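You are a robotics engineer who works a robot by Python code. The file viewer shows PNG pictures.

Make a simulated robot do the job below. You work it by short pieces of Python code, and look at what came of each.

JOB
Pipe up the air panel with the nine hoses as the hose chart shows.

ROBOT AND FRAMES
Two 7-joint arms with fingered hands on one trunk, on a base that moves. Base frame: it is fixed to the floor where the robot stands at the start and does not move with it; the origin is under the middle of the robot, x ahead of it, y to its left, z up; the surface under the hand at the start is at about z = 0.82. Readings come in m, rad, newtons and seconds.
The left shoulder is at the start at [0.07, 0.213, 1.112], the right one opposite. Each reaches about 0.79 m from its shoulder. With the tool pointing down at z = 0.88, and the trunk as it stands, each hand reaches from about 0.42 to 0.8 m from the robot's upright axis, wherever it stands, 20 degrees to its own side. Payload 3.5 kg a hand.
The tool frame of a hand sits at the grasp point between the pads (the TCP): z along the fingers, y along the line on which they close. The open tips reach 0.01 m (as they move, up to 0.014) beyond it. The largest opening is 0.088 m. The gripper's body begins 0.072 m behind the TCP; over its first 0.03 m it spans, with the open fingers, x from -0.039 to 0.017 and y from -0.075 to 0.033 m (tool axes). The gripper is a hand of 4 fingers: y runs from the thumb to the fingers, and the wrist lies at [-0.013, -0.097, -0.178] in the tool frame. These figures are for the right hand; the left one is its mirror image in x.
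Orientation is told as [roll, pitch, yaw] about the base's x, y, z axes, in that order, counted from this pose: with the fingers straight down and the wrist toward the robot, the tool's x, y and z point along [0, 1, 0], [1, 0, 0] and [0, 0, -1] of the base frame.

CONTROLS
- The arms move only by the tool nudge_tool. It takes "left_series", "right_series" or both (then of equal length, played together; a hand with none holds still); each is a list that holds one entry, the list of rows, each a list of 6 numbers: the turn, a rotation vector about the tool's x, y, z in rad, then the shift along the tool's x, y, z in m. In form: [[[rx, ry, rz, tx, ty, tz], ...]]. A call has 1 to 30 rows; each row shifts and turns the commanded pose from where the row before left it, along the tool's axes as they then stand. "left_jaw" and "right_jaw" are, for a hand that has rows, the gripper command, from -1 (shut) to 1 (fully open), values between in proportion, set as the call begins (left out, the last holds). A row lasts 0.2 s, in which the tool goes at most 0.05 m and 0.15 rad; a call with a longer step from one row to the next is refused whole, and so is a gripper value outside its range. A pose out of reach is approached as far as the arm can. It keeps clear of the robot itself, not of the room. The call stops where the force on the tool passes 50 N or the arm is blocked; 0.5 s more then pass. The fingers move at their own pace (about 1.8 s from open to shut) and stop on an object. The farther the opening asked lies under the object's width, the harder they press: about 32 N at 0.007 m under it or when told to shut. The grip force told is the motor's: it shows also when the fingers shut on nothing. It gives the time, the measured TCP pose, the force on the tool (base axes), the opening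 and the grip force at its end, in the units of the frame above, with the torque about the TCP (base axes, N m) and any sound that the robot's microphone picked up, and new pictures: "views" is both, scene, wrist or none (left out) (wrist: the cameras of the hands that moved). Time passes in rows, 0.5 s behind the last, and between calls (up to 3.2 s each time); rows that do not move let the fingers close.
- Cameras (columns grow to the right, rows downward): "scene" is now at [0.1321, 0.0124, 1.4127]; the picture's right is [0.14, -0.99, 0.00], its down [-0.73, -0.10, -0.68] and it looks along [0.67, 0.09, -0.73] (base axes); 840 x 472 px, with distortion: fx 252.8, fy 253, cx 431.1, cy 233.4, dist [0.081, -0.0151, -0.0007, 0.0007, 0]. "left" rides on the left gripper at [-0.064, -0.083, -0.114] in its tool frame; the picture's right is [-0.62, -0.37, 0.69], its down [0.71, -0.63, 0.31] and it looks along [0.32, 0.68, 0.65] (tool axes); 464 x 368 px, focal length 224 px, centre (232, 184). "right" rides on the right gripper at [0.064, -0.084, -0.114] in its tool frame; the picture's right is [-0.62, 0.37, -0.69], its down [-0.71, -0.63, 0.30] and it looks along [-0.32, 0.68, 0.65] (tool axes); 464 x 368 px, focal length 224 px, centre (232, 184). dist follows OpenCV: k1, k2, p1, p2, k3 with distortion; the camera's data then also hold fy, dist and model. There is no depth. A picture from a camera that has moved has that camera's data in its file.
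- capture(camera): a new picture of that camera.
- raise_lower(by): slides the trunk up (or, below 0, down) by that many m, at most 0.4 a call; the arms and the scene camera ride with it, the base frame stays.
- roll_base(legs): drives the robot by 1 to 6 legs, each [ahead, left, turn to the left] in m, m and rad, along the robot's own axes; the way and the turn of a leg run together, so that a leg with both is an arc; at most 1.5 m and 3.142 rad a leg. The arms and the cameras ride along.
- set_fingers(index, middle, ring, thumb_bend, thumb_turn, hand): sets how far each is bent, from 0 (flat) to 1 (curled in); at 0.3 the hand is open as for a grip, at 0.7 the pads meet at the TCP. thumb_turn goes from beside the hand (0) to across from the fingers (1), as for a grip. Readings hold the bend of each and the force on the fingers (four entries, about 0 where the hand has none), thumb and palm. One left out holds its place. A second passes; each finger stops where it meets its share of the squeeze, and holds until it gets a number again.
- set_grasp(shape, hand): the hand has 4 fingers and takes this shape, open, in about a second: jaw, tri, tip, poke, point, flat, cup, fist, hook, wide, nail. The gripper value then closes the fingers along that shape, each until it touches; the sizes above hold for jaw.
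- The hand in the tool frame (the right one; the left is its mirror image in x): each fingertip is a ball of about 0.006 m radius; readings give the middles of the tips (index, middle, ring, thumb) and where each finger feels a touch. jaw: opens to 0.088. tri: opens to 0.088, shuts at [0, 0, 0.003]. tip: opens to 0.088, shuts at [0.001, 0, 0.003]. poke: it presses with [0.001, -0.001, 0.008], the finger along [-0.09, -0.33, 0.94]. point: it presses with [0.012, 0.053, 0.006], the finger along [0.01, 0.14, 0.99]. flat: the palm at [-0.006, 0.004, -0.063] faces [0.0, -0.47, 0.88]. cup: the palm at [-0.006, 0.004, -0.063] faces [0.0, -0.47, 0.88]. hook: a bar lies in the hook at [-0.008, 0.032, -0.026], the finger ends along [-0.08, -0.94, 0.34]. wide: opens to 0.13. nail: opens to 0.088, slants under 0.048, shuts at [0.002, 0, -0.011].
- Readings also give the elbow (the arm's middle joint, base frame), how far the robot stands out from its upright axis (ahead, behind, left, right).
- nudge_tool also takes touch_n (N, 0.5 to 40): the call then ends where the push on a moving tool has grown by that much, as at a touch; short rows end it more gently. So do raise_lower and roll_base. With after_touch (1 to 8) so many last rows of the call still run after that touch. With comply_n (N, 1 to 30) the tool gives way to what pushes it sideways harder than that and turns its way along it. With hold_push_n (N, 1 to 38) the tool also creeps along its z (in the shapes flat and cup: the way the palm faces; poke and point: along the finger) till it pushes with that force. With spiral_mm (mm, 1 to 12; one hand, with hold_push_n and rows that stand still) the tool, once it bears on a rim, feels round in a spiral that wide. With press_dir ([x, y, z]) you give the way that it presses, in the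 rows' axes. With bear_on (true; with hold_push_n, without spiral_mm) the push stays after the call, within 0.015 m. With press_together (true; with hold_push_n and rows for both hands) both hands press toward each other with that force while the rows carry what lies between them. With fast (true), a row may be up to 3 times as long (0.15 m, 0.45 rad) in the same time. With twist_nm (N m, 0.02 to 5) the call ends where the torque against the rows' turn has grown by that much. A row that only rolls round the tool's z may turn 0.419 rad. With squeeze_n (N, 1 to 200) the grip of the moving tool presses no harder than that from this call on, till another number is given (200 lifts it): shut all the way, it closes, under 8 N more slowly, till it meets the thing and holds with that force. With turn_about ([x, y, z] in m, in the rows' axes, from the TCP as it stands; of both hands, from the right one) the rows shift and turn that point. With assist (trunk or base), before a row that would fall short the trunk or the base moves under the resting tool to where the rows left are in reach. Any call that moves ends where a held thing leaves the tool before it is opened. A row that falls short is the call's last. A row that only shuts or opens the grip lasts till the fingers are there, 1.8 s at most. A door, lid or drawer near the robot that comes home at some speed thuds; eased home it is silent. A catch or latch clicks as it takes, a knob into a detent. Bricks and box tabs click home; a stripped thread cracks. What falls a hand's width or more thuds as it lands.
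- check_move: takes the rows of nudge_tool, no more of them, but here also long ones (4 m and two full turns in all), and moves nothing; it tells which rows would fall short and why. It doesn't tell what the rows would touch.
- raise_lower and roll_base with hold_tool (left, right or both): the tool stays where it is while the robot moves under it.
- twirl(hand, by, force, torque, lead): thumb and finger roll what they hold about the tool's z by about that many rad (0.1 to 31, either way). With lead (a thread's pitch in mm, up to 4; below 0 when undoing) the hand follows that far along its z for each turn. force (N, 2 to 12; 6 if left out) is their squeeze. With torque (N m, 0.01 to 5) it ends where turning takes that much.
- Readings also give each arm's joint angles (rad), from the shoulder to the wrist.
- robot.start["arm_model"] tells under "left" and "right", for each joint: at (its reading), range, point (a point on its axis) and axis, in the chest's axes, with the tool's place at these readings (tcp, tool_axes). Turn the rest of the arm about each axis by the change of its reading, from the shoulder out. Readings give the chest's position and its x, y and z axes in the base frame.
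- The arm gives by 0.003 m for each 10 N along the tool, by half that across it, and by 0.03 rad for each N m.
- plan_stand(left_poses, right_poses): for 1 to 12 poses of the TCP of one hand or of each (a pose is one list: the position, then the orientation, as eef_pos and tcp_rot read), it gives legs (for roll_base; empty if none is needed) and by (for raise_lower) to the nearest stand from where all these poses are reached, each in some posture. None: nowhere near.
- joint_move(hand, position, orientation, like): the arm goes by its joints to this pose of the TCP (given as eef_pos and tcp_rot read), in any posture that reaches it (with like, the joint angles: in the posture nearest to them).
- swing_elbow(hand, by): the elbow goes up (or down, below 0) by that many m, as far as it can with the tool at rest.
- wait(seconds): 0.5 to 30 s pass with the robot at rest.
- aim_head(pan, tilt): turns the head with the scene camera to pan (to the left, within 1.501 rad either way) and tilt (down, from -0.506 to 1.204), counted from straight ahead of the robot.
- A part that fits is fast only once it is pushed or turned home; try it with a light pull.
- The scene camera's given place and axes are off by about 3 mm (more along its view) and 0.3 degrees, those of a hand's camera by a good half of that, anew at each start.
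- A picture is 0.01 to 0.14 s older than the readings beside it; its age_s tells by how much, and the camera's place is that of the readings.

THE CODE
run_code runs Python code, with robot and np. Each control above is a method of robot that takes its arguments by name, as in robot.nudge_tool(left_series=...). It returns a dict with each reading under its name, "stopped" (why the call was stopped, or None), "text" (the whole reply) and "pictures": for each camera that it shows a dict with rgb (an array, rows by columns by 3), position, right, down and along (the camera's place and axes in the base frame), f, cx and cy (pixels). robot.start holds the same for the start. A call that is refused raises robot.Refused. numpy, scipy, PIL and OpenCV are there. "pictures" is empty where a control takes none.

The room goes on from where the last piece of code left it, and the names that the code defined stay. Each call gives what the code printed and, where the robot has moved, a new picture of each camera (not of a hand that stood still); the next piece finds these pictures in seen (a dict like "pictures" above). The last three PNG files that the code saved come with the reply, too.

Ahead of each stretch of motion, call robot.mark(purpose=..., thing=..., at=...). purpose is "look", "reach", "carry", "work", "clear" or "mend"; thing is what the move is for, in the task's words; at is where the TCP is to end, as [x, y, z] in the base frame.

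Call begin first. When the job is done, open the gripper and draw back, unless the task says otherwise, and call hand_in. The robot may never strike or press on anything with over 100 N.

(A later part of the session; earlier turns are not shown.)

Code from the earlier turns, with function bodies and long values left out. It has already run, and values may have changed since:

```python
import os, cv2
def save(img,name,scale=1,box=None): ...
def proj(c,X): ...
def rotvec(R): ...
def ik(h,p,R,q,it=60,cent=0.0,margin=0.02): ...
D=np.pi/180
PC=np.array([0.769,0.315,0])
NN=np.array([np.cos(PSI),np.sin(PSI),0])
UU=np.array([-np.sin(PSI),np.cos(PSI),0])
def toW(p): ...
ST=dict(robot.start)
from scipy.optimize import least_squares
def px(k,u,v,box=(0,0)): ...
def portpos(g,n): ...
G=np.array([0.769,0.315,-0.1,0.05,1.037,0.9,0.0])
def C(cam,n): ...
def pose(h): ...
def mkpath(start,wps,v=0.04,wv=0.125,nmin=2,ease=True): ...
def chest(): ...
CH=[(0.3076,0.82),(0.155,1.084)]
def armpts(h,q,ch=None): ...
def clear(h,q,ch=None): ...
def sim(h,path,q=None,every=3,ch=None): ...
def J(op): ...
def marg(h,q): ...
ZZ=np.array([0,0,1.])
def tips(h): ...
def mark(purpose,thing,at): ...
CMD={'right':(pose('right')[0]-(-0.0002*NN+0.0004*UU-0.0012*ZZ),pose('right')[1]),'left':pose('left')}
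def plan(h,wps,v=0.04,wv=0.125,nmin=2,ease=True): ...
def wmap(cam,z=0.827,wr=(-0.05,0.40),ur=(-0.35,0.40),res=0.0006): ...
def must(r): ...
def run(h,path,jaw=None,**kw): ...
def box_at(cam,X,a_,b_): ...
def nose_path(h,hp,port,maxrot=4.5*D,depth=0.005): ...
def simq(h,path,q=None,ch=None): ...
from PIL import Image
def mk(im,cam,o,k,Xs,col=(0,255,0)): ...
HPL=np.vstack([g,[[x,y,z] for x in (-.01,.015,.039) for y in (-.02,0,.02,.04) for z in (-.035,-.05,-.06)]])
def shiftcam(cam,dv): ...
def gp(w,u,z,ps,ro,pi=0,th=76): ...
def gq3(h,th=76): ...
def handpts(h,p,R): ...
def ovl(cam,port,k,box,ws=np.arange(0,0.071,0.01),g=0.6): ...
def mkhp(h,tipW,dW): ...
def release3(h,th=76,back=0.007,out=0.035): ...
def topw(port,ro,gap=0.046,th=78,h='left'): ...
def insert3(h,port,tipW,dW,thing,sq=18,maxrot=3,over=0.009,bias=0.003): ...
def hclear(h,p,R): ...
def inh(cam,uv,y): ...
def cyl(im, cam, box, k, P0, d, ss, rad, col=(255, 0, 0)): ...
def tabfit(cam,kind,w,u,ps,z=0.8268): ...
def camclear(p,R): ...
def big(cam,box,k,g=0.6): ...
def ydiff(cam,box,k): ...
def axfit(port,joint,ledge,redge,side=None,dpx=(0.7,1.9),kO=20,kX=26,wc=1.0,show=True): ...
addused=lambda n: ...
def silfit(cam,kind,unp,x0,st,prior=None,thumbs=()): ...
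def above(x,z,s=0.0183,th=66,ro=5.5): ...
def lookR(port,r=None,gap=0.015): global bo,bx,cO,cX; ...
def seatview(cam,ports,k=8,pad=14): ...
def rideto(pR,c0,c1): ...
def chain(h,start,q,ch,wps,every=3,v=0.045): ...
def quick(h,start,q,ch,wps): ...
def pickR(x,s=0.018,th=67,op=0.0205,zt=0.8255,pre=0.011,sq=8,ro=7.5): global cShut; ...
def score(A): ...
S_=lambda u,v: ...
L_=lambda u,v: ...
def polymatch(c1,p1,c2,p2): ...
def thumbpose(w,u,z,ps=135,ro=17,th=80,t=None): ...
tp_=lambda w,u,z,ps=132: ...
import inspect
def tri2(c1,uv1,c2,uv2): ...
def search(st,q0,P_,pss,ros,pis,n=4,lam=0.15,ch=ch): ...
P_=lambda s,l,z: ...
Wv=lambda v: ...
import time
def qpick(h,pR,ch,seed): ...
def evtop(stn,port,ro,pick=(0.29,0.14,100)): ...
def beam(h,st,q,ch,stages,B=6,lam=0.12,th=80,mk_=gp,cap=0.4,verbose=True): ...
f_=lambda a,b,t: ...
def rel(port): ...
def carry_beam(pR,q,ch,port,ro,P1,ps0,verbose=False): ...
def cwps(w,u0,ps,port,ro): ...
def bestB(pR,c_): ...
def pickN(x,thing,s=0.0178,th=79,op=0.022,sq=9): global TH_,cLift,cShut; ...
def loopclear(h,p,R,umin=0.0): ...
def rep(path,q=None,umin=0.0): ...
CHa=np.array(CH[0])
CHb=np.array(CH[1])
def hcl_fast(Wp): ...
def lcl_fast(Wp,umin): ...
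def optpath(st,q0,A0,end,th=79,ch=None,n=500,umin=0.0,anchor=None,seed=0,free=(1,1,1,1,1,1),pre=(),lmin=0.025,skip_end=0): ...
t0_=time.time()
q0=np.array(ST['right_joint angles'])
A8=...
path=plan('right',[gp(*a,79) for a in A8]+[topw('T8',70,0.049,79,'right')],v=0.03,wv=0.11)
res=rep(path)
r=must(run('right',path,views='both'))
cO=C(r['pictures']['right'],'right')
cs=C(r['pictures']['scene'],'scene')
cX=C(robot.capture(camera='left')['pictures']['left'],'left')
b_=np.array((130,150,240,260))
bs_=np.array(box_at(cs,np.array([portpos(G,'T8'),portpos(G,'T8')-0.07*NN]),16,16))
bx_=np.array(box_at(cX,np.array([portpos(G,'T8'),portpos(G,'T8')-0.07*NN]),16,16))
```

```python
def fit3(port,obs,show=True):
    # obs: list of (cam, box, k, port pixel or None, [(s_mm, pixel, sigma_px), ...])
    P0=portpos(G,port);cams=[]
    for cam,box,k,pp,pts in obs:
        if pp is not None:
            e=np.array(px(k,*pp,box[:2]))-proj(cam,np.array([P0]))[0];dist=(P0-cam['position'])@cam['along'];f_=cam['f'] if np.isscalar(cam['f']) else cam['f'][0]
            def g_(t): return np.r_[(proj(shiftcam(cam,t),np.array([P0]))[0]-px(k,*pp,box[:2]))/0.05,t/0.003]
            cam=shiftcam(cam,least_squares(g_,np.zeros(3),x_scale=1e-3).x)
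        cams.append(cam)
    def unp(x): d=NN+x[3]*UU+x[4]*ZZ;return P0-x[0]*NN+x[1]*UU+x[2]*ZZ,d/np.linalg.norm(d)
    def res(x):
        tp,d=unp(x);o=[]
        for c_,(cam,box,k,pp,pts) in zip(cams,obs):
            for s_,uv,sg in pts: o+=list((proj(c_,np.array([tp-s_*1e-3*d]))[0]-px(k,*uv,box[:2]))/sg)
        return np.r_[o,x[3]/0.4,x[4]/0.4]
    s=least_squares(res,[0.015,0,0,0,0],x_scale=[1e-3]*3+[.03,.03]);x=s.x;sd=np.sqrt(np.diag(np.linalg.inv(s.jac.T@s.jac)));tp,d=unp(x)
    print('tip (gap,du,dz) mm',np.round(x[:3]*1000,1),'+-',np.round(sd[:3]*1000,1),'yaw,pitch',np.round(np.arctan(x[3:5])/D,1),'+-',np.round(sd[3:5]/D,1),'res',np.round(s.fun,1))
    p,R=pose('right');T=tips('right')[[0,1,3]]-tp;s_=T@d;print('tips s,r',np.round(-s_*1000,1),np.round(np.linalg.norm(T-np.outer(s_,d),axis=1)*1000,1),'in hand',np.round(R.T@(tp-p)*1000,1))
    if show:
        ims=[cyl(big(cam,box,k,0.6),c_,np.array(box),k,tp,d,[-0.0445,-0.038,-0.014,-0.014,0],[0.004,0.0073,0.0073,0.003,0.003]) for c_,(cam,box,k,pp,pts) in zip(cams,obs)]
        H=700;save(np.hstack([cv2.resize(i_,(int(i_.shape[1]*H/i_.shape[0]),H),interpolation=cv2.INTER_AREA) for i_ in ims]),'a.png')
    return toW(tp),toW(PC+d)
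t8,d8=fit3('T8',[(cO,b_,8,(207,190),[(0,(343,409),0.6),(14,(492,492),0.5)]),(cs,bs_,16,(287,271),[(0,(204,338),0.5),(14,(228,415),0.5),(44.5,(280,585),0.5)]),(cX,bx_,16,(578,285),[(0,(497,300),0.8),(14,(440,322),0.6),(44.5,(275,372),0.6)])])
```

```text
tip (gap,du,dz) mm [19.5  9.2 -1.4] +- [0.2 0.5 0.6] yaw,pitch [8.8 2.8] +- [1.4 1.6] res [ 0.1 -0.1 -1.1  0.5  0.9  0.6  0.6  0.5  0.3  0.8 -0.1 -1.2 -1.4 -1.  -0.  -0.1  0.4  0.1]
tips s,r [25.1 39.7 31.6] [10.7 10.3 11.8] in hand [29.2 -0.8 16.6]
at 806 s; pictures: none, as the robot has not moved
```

```python
exec(inspect.getsource(fit3).replace('H=700','H=520'))
O8=[(cO,b_,8,(207,190),[(0,(343,409),0.6),(14,(492,492),0.5)]),(cs,bs_,16,(287,271),[(0,(204,338),0.5),(14,(228,415),0.5),(44.5,(280,585),0.5)]),(cX,bx_,16,(578,285),[(0,(497,300),0.8),(14,(440,322),0.6),(44.5,(275,372),0.6)])]
t8,d8=fit3('T8',O8)
hp=mkhp('right',t8,d8);pth=nose_path('right',hp,'T8',maxrot=3*D);print([hclear('right',*x_)[0] for x_ in pth]);sim('right',pth,every=1)
```

```text
tip (gap,du,dz) mm [19.5  9.2 -1.4] +- [0.2 0.5 0.6] yaw,pitch [8.8 2.8] +- [1.4 1.6] res [ 0.1 -0.1 -1.1  0.5  0.9  0.6  0.6  0.5  0.3  0.8 -0.1 -1.2 -1.4 -1.  -0.  -0.1  0.4  0.1]
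tips s,r [25.1 39.7 31.6] [10.7 10.3 11.8] in hand [29.2 -0.8 16.6]
[0.047, 0.047, 0.046, 0.047, 0.049, 0.051, 0.053, 0.055]
0 [ 2.34  1.36  0.21  0.88  0.72 -0.98  0.64] e0.000 m0.63 elb [ 0.35 -0.21  1.3 ] chart [0.287, 0.154, 0.111, 0.084, 0.16]
1 [ 2.34  1.36  0.22  0.88  0.73 -0.96  0.68] e0.000 m0.63 elb [ 0.35 -0.21  1.3 ] chart [0.287, 0.156, 0.112, 0.086, 0.161]
2 [ 2.34  1.36  0.23  0.88  0.74 -0.95  0.71] e0.000 m0.63 elb [ 0.35 -0.21  1.3 ] chart [0.287, 0.158, 0.114, 0.089, 0.163]
3 [ 2.34  1.36  0.25  0.88  0.75 -0.93  0.75] e0.000 m0.63 elb [ 0.35 -0.21  1.3 ] chart [0.287, 0.159, 0.115, 0.091, 0.164]
4 [ 2.32  1.35  0.25  0.87  0.73 -0.94  0.76] e0.000 m0.65 elb [ 0.34 -0.21  1.3 ] chart [0.286, 0.159, 0.116, 0.093, 0.166]
5 [ 2.3   1.34  0.26  0.86  0.71 -0.95  0.78] e0.000 m0.67 elb [ 0.34 -0.21  1.3 ] chart [0.285, 0.158, 0.117, 0.094, 0.168]
6 [ 2.27  1.34  0.26  0.85  0.69 -0.96  0.79] e0.000 m0.69 elb [ 0.34 -0.21  1.3 ] chart [0.284, 0.158, 0.118, 0.096, 0.17]
7 [ 2.25  1.33  0.27  0.84  0.67 -0.98  0.81] e0.000 m0.72 elb [ 0.34 -0.21  1.3 ] chart [0.283, 0.157, 0.119, 0.098, 0.171]
at 806 s; pictures: a.png
```

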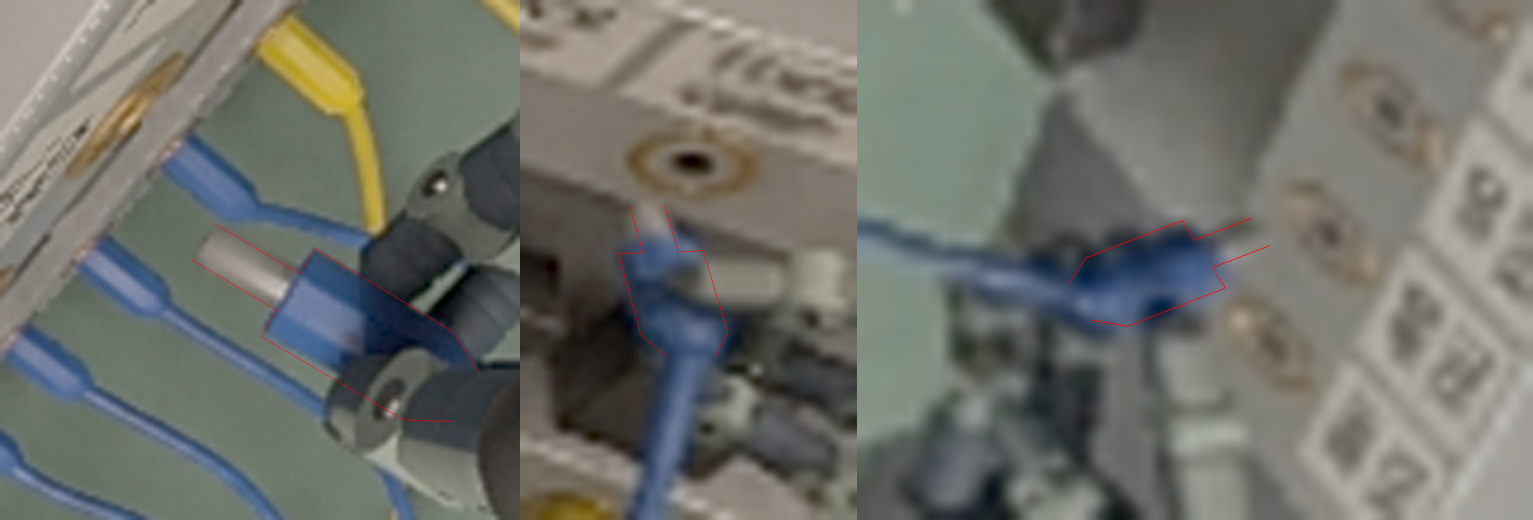

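```python
mark('carry','blue hose end into TOOL GRIP',pose('right')[0]+0.02*NN)
hp,ok=insert3('right','T8',t8,d8,'blue hose end into TOOL GRIP');print('OK',ok);rel('T8')
def chk3(port,deps=(0.014,)):
    cams=[C(robot.capture(camera=n)['pictures'][n],n) for n in ('right','scene','left')];ims=[]
    for c_,pad,k in zip(cams,(22,12,12),(8,16,16)):
        b=np.array(box_at(c_,np.array([portpos(G,port),portpos(G,port)-0.05*NN]),pad,pad));im=big(c_,b,k,0.6)
        for dep in deps: im=cyl(im,c_,b,k,portpos(G,port)+dep*NN,NN,[-0.0445,-0.038,-0.014,-0.014],[0.004,0.0073,0.0073,0.003])
        ims.append(mk(im,c_,b[:2],k,[portpos(G,port)]))
    H=520;save(np.hstack([cv2.resize(i_,(int(i_.shape[1]*H/i_.shape[0]),H),interpolation=cv2.INTER_AREA) for i_ in ims]),'a.png')
chk3('T8')
```

```text
T [ 0.0292 -0.0008  0.0166] d [ 0.944 -0.078  0.321]
right W[ 0.03   -0.1559  1.0339] F[-1.8, -1.0, -0.3] w0.0081 grip9.3 stop=None err [ 1.6 -0.1  1.8] 0.009 
   q [ 2.26  1.33  0.26  0.84  0.69 -0.98  0.8 ] elb [ 0.34 -0.21  1.3 ] chart [0.284, 0.159, 0.12, 0.097, 0.17] chestz 1.2715
   gq3 (out,fwd) [(1.7, -1.2), (0.5, 0.6), (1.4, 0.1)] ff [4.0, 4.7, 0.0, 0.0, 8.3, 0.0] tips [[8.1, 10.0, 3.1], [-6.9, 12.4, 2.4], [0.1, -9.1, 1.6]] w 0.0081 grip 9.3
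tip now [-0.0029 -0.1505  1.0297]
right W[ 0.0141 -0.1565  1.0342] F[-13.4, -1.0, -1.0] w0.0080 grip18.0 stop=None err [ 4.8 -2.  -0.5] 0.016 
   q [ 2.05  1.26  0.33  0.71  0.51 -1.1   0.94] elb [ 0.33 -0.19  1.29] chart [0.271, 0.154, 0.131, 0.112, 0.186] chestz 1.2707
   >> heard: snap
   extra: ['heard: snap']
F w,u,z [13.2173 -2.4214 -1.    ]
   gq3 (out,fwd) [(1.8, -1.4), (-0.4, 0.4), (0.4, -0.1)] ff [10.3, 9.4, 0.0, 0.0, 16.4, 0.1] tips [[8.7, 8.6, 2.7], [-8.0, 13.3, 3.1], [-4.0, -7.5, 2.0]] w 0.008 grip 18.0
tip now [-0.0188 -0.1512  1.0298]
OK True
   tips rel. axis (w,y,up) I,M,T [[5.9, 6.3, 8.3], [22.0, 9.5, 2.6], [16.5, -10.9, 4.9]] F [13.2 -2.4 -1. ] ff [10.3, 9.4, 0.0, 0.0, 16.4, 0.1] T [-0.04, 0.07, -0.06]
at 811 s; pictures: scene, right, a.png
```

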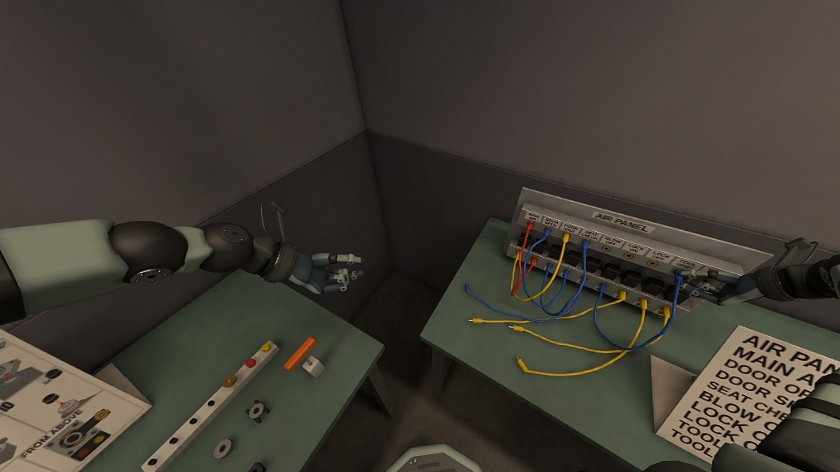

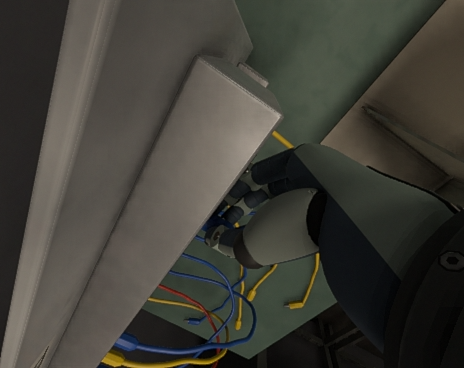

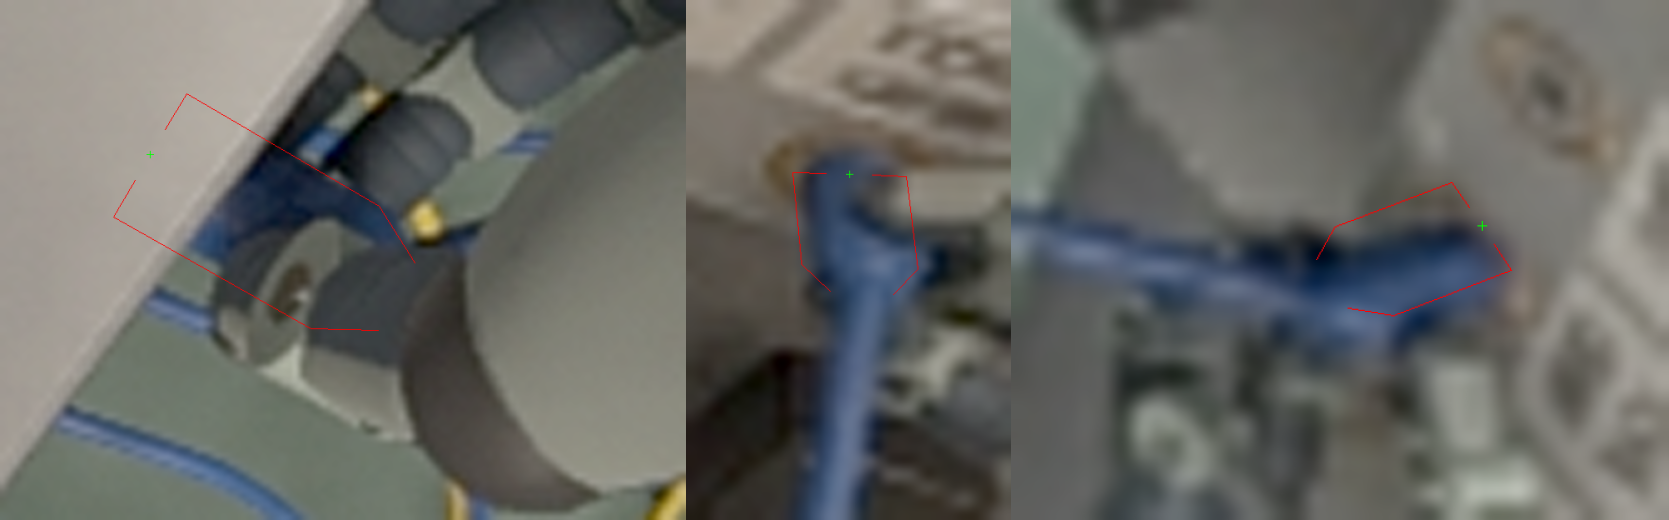

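```python
path=release3('right',72,back=0.008,out=0.033);path=path[:2]+[path[1]]+path[2:];print([hclear('right',*x_)[0] for x_ in path]);mark('clear','blue hose end in TOOL GRIP',path[-1][0])
r=run('right',path,jaw=J(0.024),views='both');addused('T8')
chk3('T8')
cs=C(r['pictures']['scene'],'scene');Image.fromarray(wmap(cs,wr=(-0.05,0.42),ur=(-0.30,0.40),res=0.0006)).save('c.png');save(big(cs,(440,170,790,420),4,0.8),'b.png')
```

```text
[0.066, 0.064, 0.064, 0.062, 0.058, 0.053]
right W[ 0.0295 -0.1876  1.0532] F[0.1, 0.3, -0.4] w0.0275 grip0.0 stop=None err [-0.2 -0.1  1.8] 0.005 
   q [ 2.26  1.3   0.18  0.7   0.67 -1.13  0.77] elb [ 0.34 -0.2   1.3 ] chart [0.284, 0.172, 0.136, 0.103, 0.178] chestz 1.2707
at 812 s; pictures: scene, right, a.png, c.png, b.png
```

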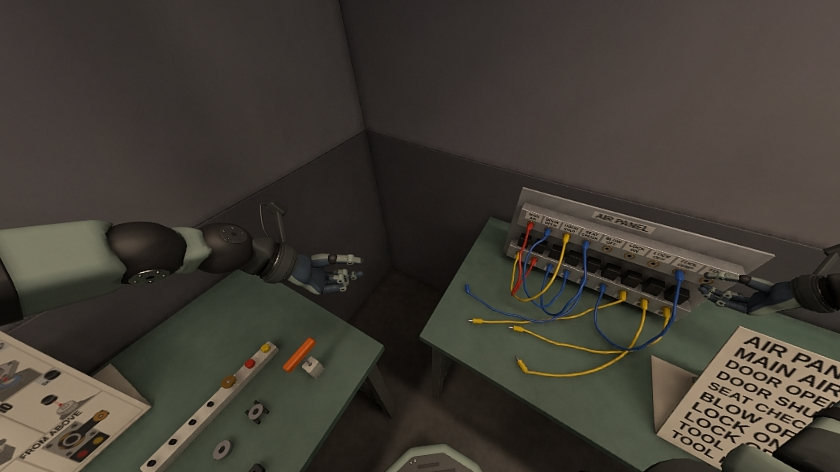

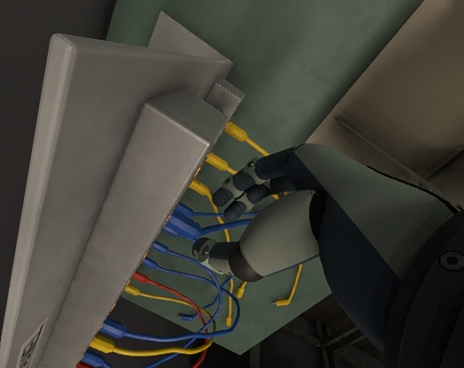

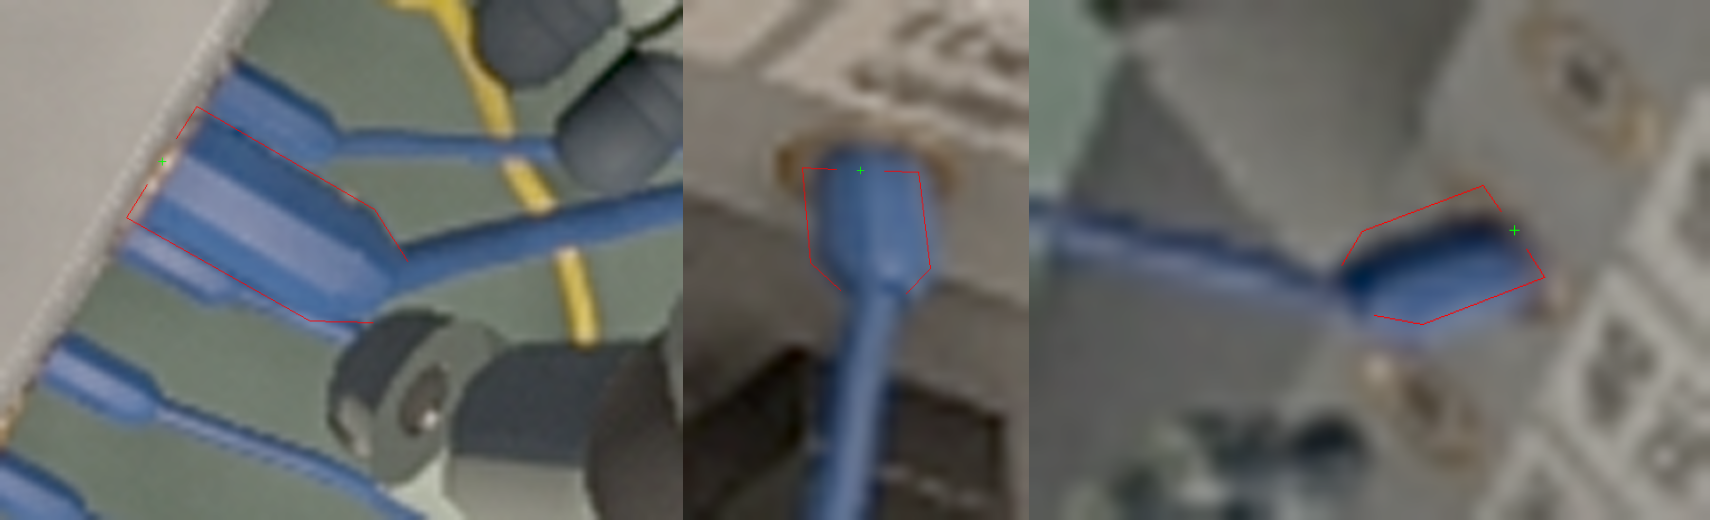

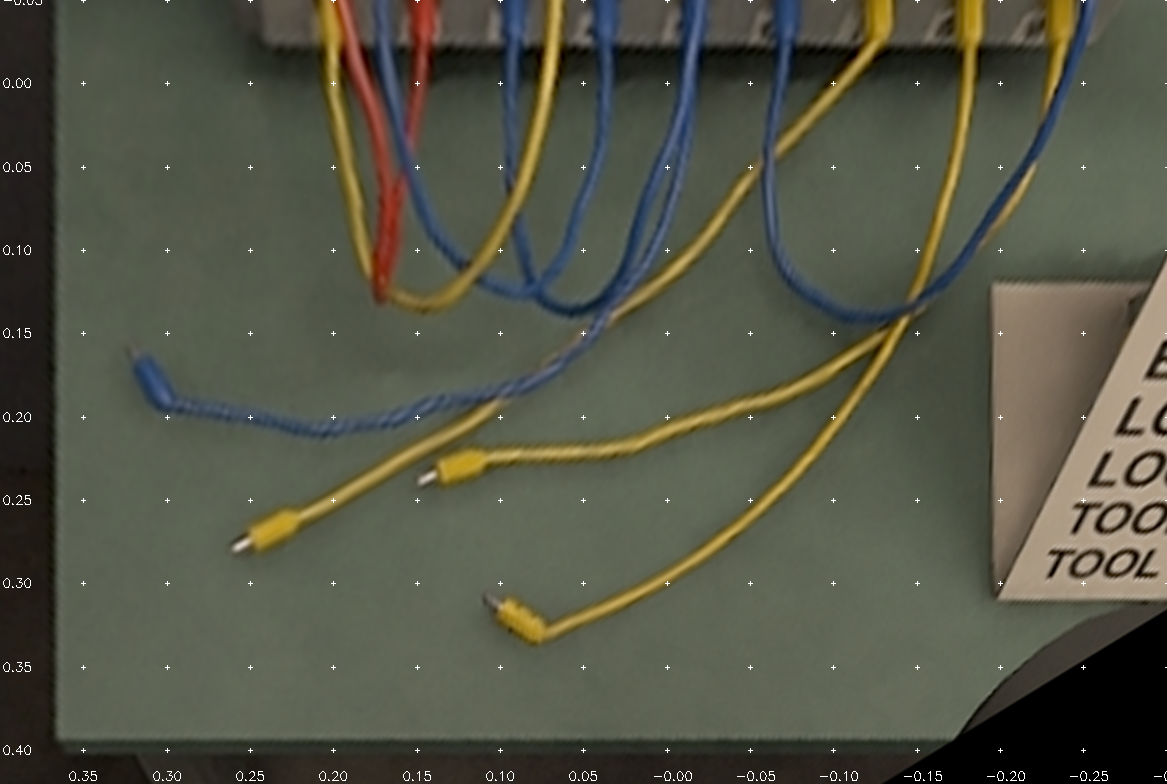

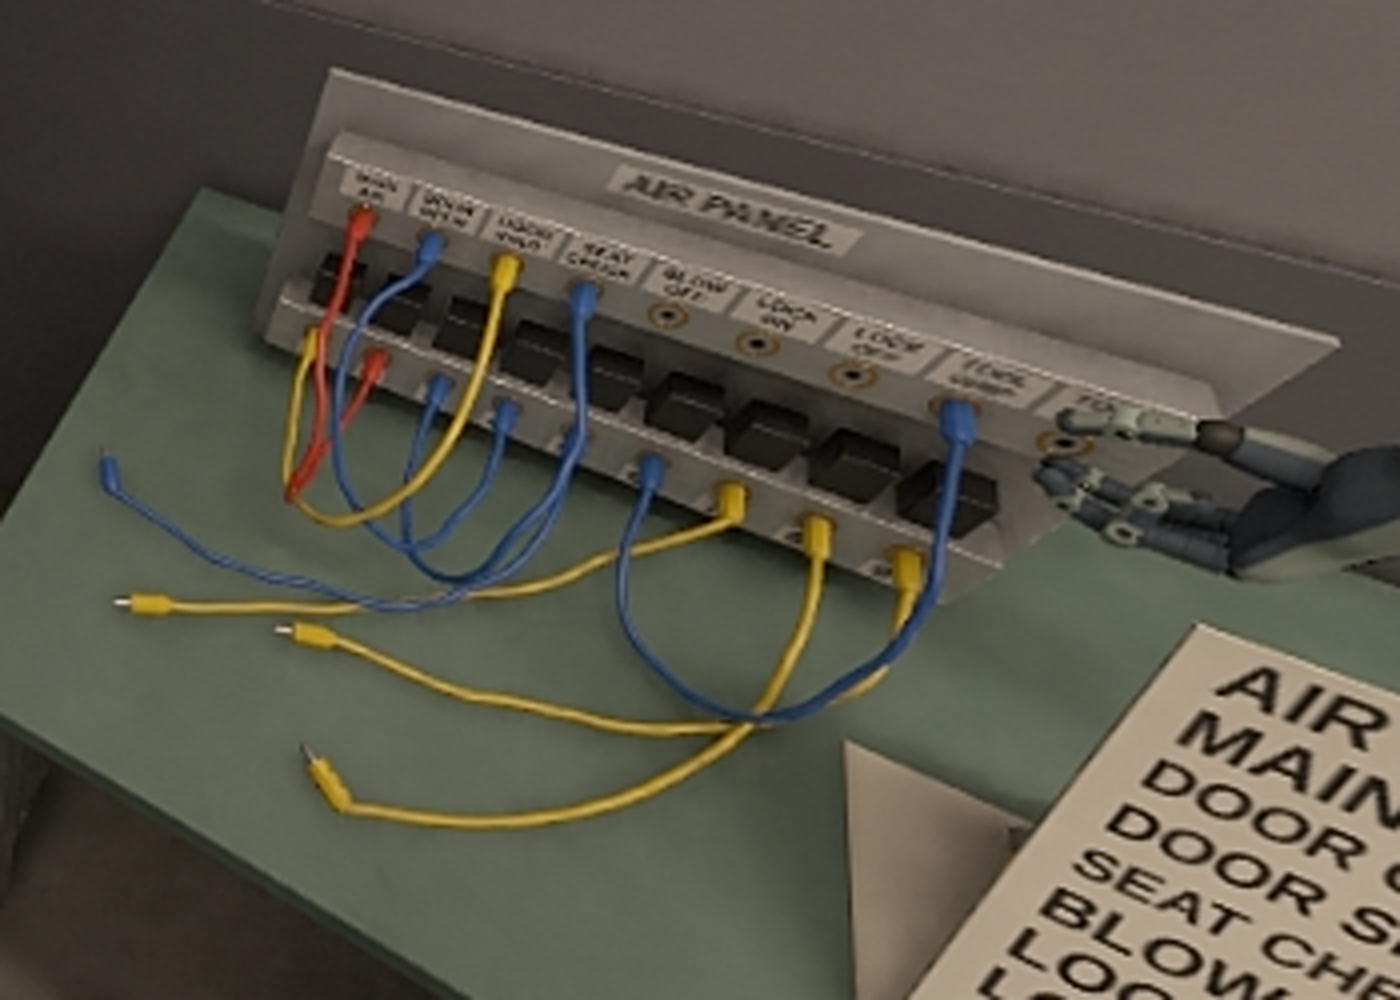

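```python
print(HPL.shape,np.round(HPL.min(0),3),np.round(HPL.max(0),3))
def plugclear(pR,port):
    Wp=toW(handpts('right',*pR)[:-2]);P_=toW(portpos(G,port));S_=np.array([[w_,P_[1],P_[2]] for w_ in np.arange(0,0.031,0.005)]+[[0.03+0.01*i,P_[1],P_[2]-0.004*i] for i in range(1,6)])
    d=np.linalg.norm(Wp[:,None]-S_[None],axis=2);return round(float(d.min()),3)
for port in ('T5','T6','T7'):
    print(port,[(ro,plugclear(topw(port,ro,0.016,76,'right'),'T8')) for ro in (70,60,50,40,30,20)])
print('T7 vs T6',[(ro,plugclear(topw('T7',ro,0.016,76,'right'),'T6')) for ro in (50,40,30,20)])
q0=np.array(ST['right_joint angles']);HV=gp(0.2645,0.2335,0.853,112,0,0,79)
t0_=time.time()
A=optpath(CMD['right'],q0,[(0.05,-0.17,1.105,2,66,0),(0.09,-0.04,1.12,12,62,0),(0.25,0.03,1.06,45,48,0),(0.33,0.15,0.93,85,18,0)],[gp(0.28,0.228,0.875,108,2,0,79),HV],umin=-0.16,skip_end=1,lmin=0.02,free=np.array([[0.3,1,0.5,1,1,1]]+[[1]*6]*3))
path=plan('right',[gp(*a,79) for a in A]+[gp(0.28,0.228,0.875,108,2,0,79),HV],v=0.04,wv=0.125);res=rep(path,umin=-0.16);print(time.time()-t0_)
```

```text
(99, 3) [-0.017 -0.075 -0.102] [ 0.039  0.04  -0.035]
T5 [(70, 0.04), (60, 0.048), (50, 0.063), (40, 0.081), (30, 0.09), (20, 0.1)]
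T6 [(70, 0.005), (60, 0.017), (50, 0.027), (40, 0.036), (30, 0.046), (20, 0.054)]
T7 [(70, 0.004), (60, 0.006), (50, 0.005), (40, 0.003), (30, 0.012), (20, 0.019)]
T7 vs T6 [(50, 0.072), (40, 0.068), (30, 0.063), (20, 0.058)]
-0.368 (0.33, 0.059, 0.021, 0.343, 2.6, 0.61, [1.77, 0.41, 0.39, 1.95, 0.23, 0.8, -0.07])
[[0.045, -0.138, 1.092, 5.625, 63.204, -2.57], [0.088, -0.092, 1.084, 30.745, 64.319, -5.177], [0.227, 0.06, 1.022, 62.058, 52.62, -0.743], [0.297, 0.162, 0.93, 89.195, 31.673, 1.802]]
23 [ 1.78  0.38  0.36  1.95  0.21  0.79 -0.04] (0.32, 0.154, 0.0) hand-chart 0.056 cam 0.191 loops 0.0
9.730481624603271
at 812 s; pictures: none, as the robot has not moved
```

```python
A[0][:3]=(0.045,-0.155,1.10);A[1][2]=1.10;A[2][:3]=(0.235,0.045,1.04);A[3][0]=0.305
path=plan('right',[gp(*a,79) for a in A]+[gp(0.28,0.228,0.875,108,2,0,79),HV],v=0.04,wv=0.125);res=rep(path[3:],umin=-0.16);print([plugclear(x_,'T8') for x_ in path[:8]]);assert res[1]>0.2
mark('reach','yellow hose end for BLOW OFF',gp(0.2645,0.2335,0.826,112,0,0,79)[0])
r=must(run('right',path,jaw=J(0.024),views='wrist'));cr=C(r['pictures']['right'],'right')
x=tabfit(cr,'yellow',0.272,0.249,113)
```

```text
20 [ 1.77  0.39  0.37  1.95  0.22  0.79 -0.06] (0.21, 0.189, 0.0) hand-chart 0.061 cam 0.214 loops 0.0
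[0.074, 0.081, 0.075, 0.065, 0.058, 0.059, 0.071, 0.086]
right W[0.2627 0.2329 0.853 ] F[0.0, 0.3, -0.5] w0.0275 grip0.1 stop=None err [-1.  -0.2 -2.4] 0.006 
   q [ 1.76  0.38  0.34  1.95  0.19  0.81 -0.05] elb [0.28 0.06 1.3 ] chart [0.362, 0.352, 0.371, 0.373, 0.453] chestz 1.2742
front face [  0.2737   0.2482 117.0708  -9.2483] cost 5.7
at 818 s; pictures: scene, right, a.png
```

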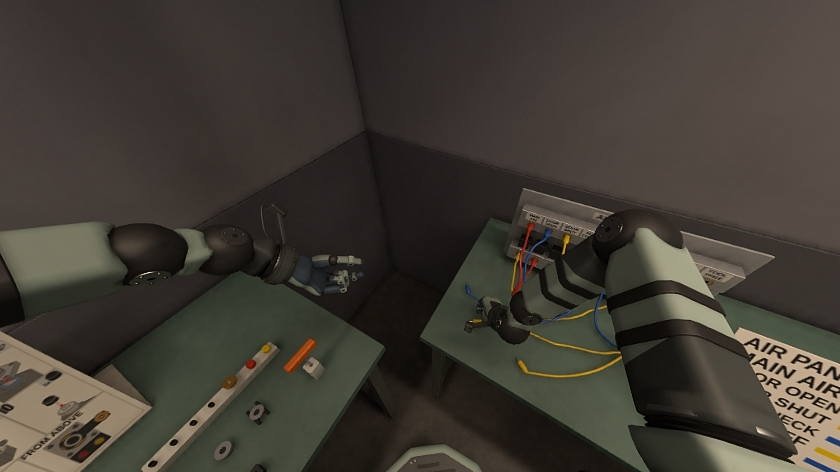

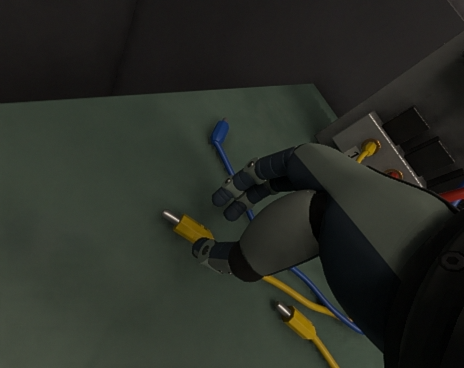

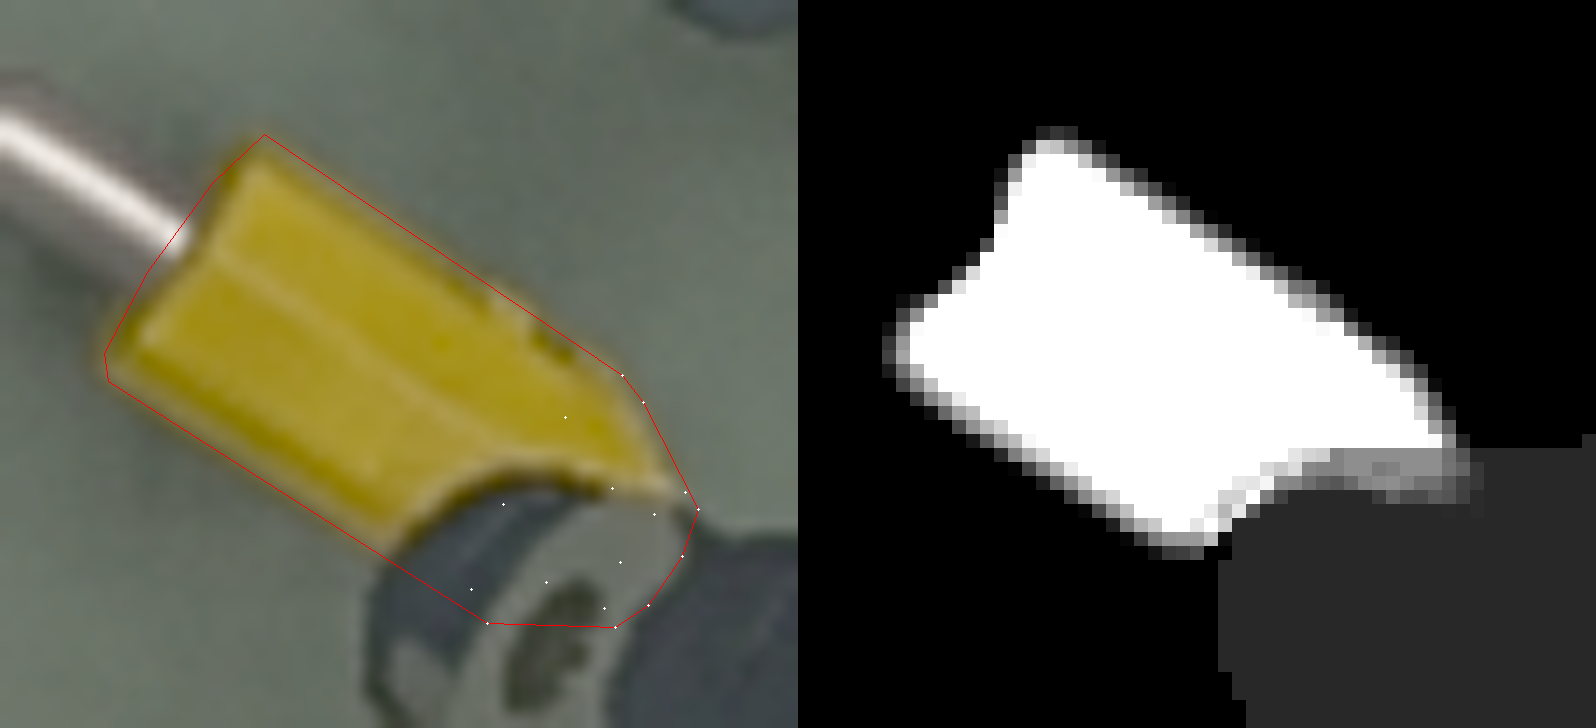

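```python
r=pickN(x,'yellow hose end to BLOW OFF',th=80,op=0.0215)
q0=np.array(ST['right_joint angles'])
END=[gp(0.10,-0.004,1.045,6,64,0,79),topw('T5',64,0.049,79,'right')]
A=optpath(CMD['right'],q0,[(0.295,0.18,0.90,95,15,0),(0.29,0.06,0.99,55,48,0),(0.19,0.0,1.05,25,62,0)],END,umin=-0.16,anchor=np.array([0.03,-0.1,0.888]),skip_end=3,lmin=0.015,free=np.array([[1,1,0.3,1,1,1],[1]*6,[1,0.3,1,1,1,1]]),n=400)
path=plan('right',[gp(*a,79) for a in A]+END,v=0.03,wv=0.11);res=rep(path)
```

```text
right W[0.2654 0.2316 0.839 ] F[0.2, -0.2, -0.5] w0.0209 grip0.0 stop=None err [ 0.2 -0.5 -0.9] 0.006 
   q [ 1.74  0.35  0.28  1.91  0.05  0.78 -0.19] elb [0.29 0.07 1.29] chart [0.361, 0.346, 0.358, 0.365, 0.444] chestz 1.2742
   above [[0.2549, 0.2452, 0.8373], [0.2495, 0.232, 0.836], [0.277, 0.2257, 0.8376]] 0.0209
right W[0.267  0.2314 0.8307] F[-0.3, 0.9, 1.4] w0.0219 grip0.2 stop=stopped in row 4 (right hand): the force on the tool changed by as much as was asked; the commanded pose now lies on the row's line, as far along as the tool got err [ 1.8 -0.6  2.3] 0.007 
   q [ 1.71  0.35  0.27  1.88  0.03  0.79 -0.19] elb [0.29 0.07 1.29] chart [0.358, 0.345, 0.356, 0.364, 0.443] chestz 1.2741
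   down [[0.2567, 0.2455, 0.8291], [0.2486, 0.233, 0.8268], [0.2821, 0.2219, 0.8286]]
right W[0.2669 0.2309 0.8306] F[0.7, 0.3, 0.6] w0.0098 grip8.9 stop=None 
   q [ 1.71  0.35  0.27  1.88  0.03  0.79 -0.19] elb [0.29 0.07 1.29] chart [0.358, 0.345, 0.356, 0.364, 0.443] chestz 1.2742
   tips [0.0068, 0.0109, 0.0032] [0.0001, -0.0107, 0.0017] ff [4.5, 4.8, 0.0, 0.0, 8.4, 0.1] touch [[0.007, 0.007, 0.0027], [-0.0071, 0.0071, 0.0053], None, [-0.0004, -0.0068, 0.0023]] t 821.8
   gq3 (out,fwd) [(-0.5, 0.1), (1.7, 1.4), (0.7, -0.4)] ff [4.5, 4.8, 0.0, 0.0, 8.4, 0.1] tips [[6.8, 10.9, 3.2], [-8.2, 9.6, 3.4], [0.1, -10.7, 1.7]] w 0.0098 grip 8.9
right W[0.2646 0.2305 0.8454] F[-0.8, -0.1, -0.4] w0.0098 grip6.6 stop=None err [-2.3 -0.9  0.7] 0.006 
   q [ 1.76  0.36  0.27  1.93  0.05  0.78 -0.18] elb [0.29 0.07 1.3 ] chart [0.363, 0.348, 0.359, 0.366, 0.444] chestz 1.2741
   gq3 (out,fwd) [(-0.2, -1.1), (1.6, 0.1), (1.1, 0.7)] ff [3.1, 2.9, 0.0, 0.0, 6.2, 0.1] tips [[7.5, 10.3, 3.5], [-6.1, 11.3, 2.4], [0.1, -10.7, 1.7]] w 0.0098 grip 6.6
-0.289 (0.34, 0.086, 0.017, 0.146, 2.51, 0.48, [2.32, 0.81, -0.48, 1.38, -0.48, -0.6, 1.71])
[[0.299, 0.15, 0.903, 111.736, 1.022, 24.357], [0.273, 0.075, 0.946, 30.045, 65.519, 22.7], [0.237, 0.016, 1.001, 21.781, 68.496, 18.945]]
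28 [ 2.32  0.8  -0.49  1.37 -0.49 -0.6   1.73] (0.34, 0.127, 0.0) hand-chart 0.083 cam 0.141 loops 0.0
at 823 s; pictures: scene, right, a.png
```

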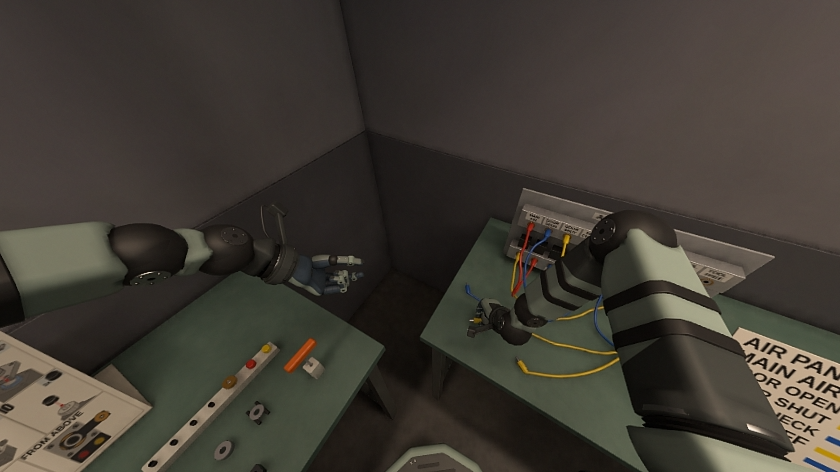

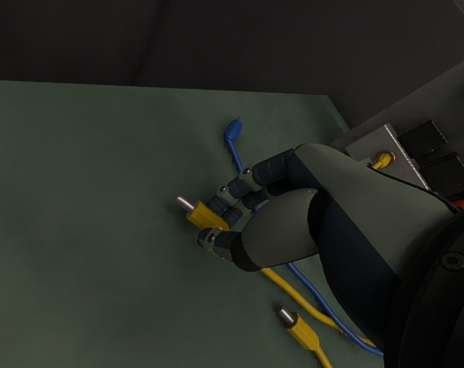

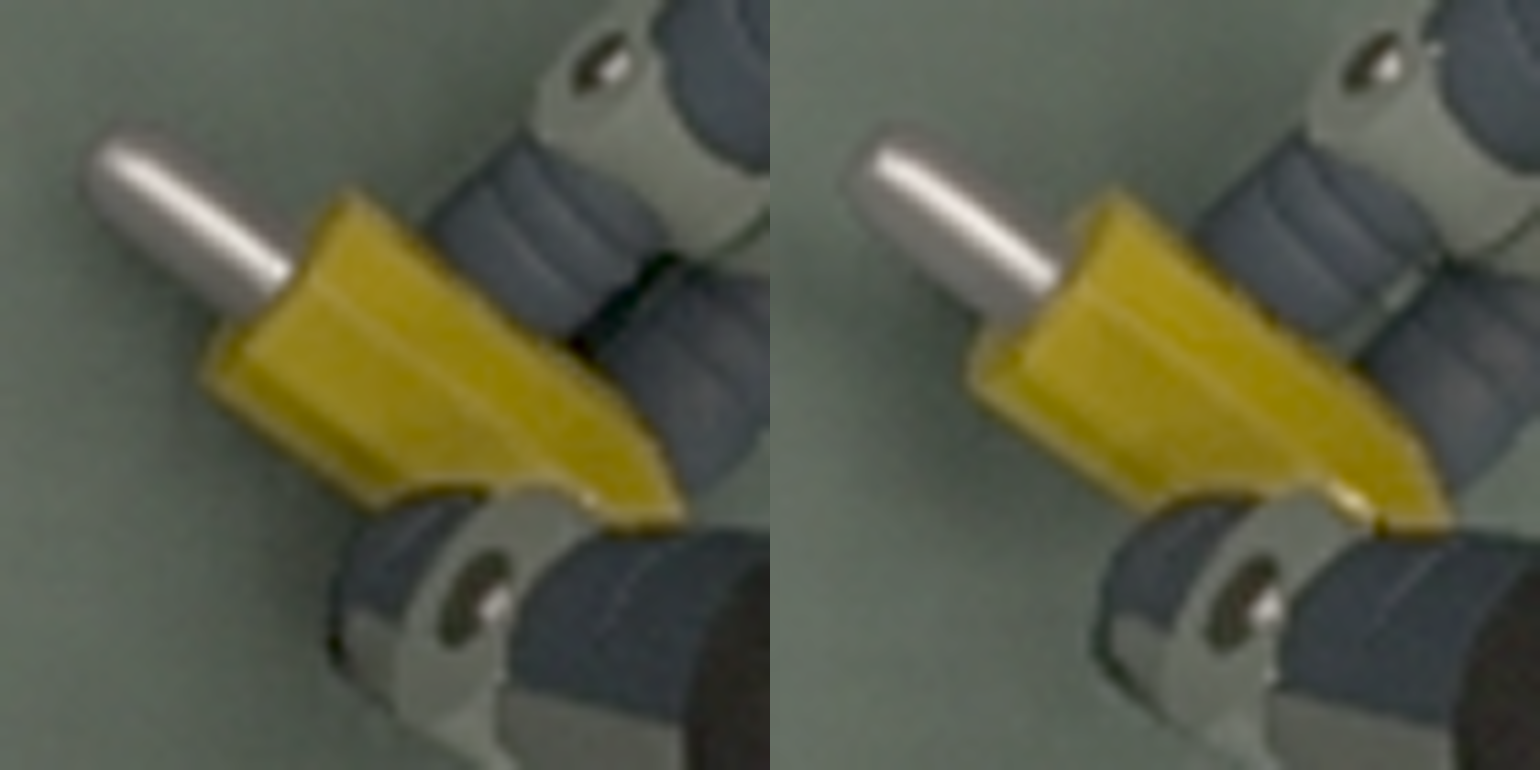

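```python
def look_top(port,r):
    global cO,cs,cX,b_,bs_,bx_
    cO=C(r['pictures']['right'],'right');cO['raw']=r['pictures']['right'];cs=C(r['pictures']['scene'],'scene');cX=C(robot.capture(camera='left')['pictures']['left'],'left')
    b_=np.array((130,150,240,260));save(mk(big(cO,b_,8,0.6),cO,b_[:2],8,[portpos(G,port)-w_*NN for w_ in (0.01,0.02)]),'a.png');print('own port px',np.round((proj(cO,np.array([portpos(G,port)]))[0]-b_[:2]+.5)*8-.5))
    bs_=np.array(box_at(cs,np.array([portpos(G,port),portpos(G,port)-0.07*NN]),16,16));save(ovl(cs,port,16,bs_,ws=[0,0.07]),'b.png')
    bx_=np.array(box_at(cX,np.array([portpos(G,port),portpos(G,port)-0.07*NN]),16,16));save(ovl(cX,port,16,bx_,ws=[0,0.07]),'c.png')
mark('carry','yellow hose end to BLOW OFF',path[-1][0])
r=must(run('right',path,views='both'));gq3('right',80);look_top('T5',r)
```

```text
right W[ 0.048  -0.0016  1.0257] F[-0.7, 0.7, -1.1] w0.0094 grip6.4 stop=None err [-1.8  0.8 -3.3] 0.006 
   q [ 2.33  0.83 -0.45  1.37 -0.44 -0.61  1.69] elb [ 0.31 -0.11  1.39] chart [0.349, 0.161, 0.144, 0.142, 0.202] chestz 1.2743
   gq3 (out,fwd) [(-0.6, -0.9), (-0.1, 1.0), (-0.1, -0.4)] ff [2.7, 2.6, 0.0, 0.1, 5.4, 0.0] tips [[7.5, 10.3, 3.5], [-7.2, 9.8, 3.2], [0.1, -10.7, 1.7]] w 0.0094 grip 6.4
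own port px [211. 249.]
at 829 s; pictures: scene, right, a.png, b.png, c.png
```

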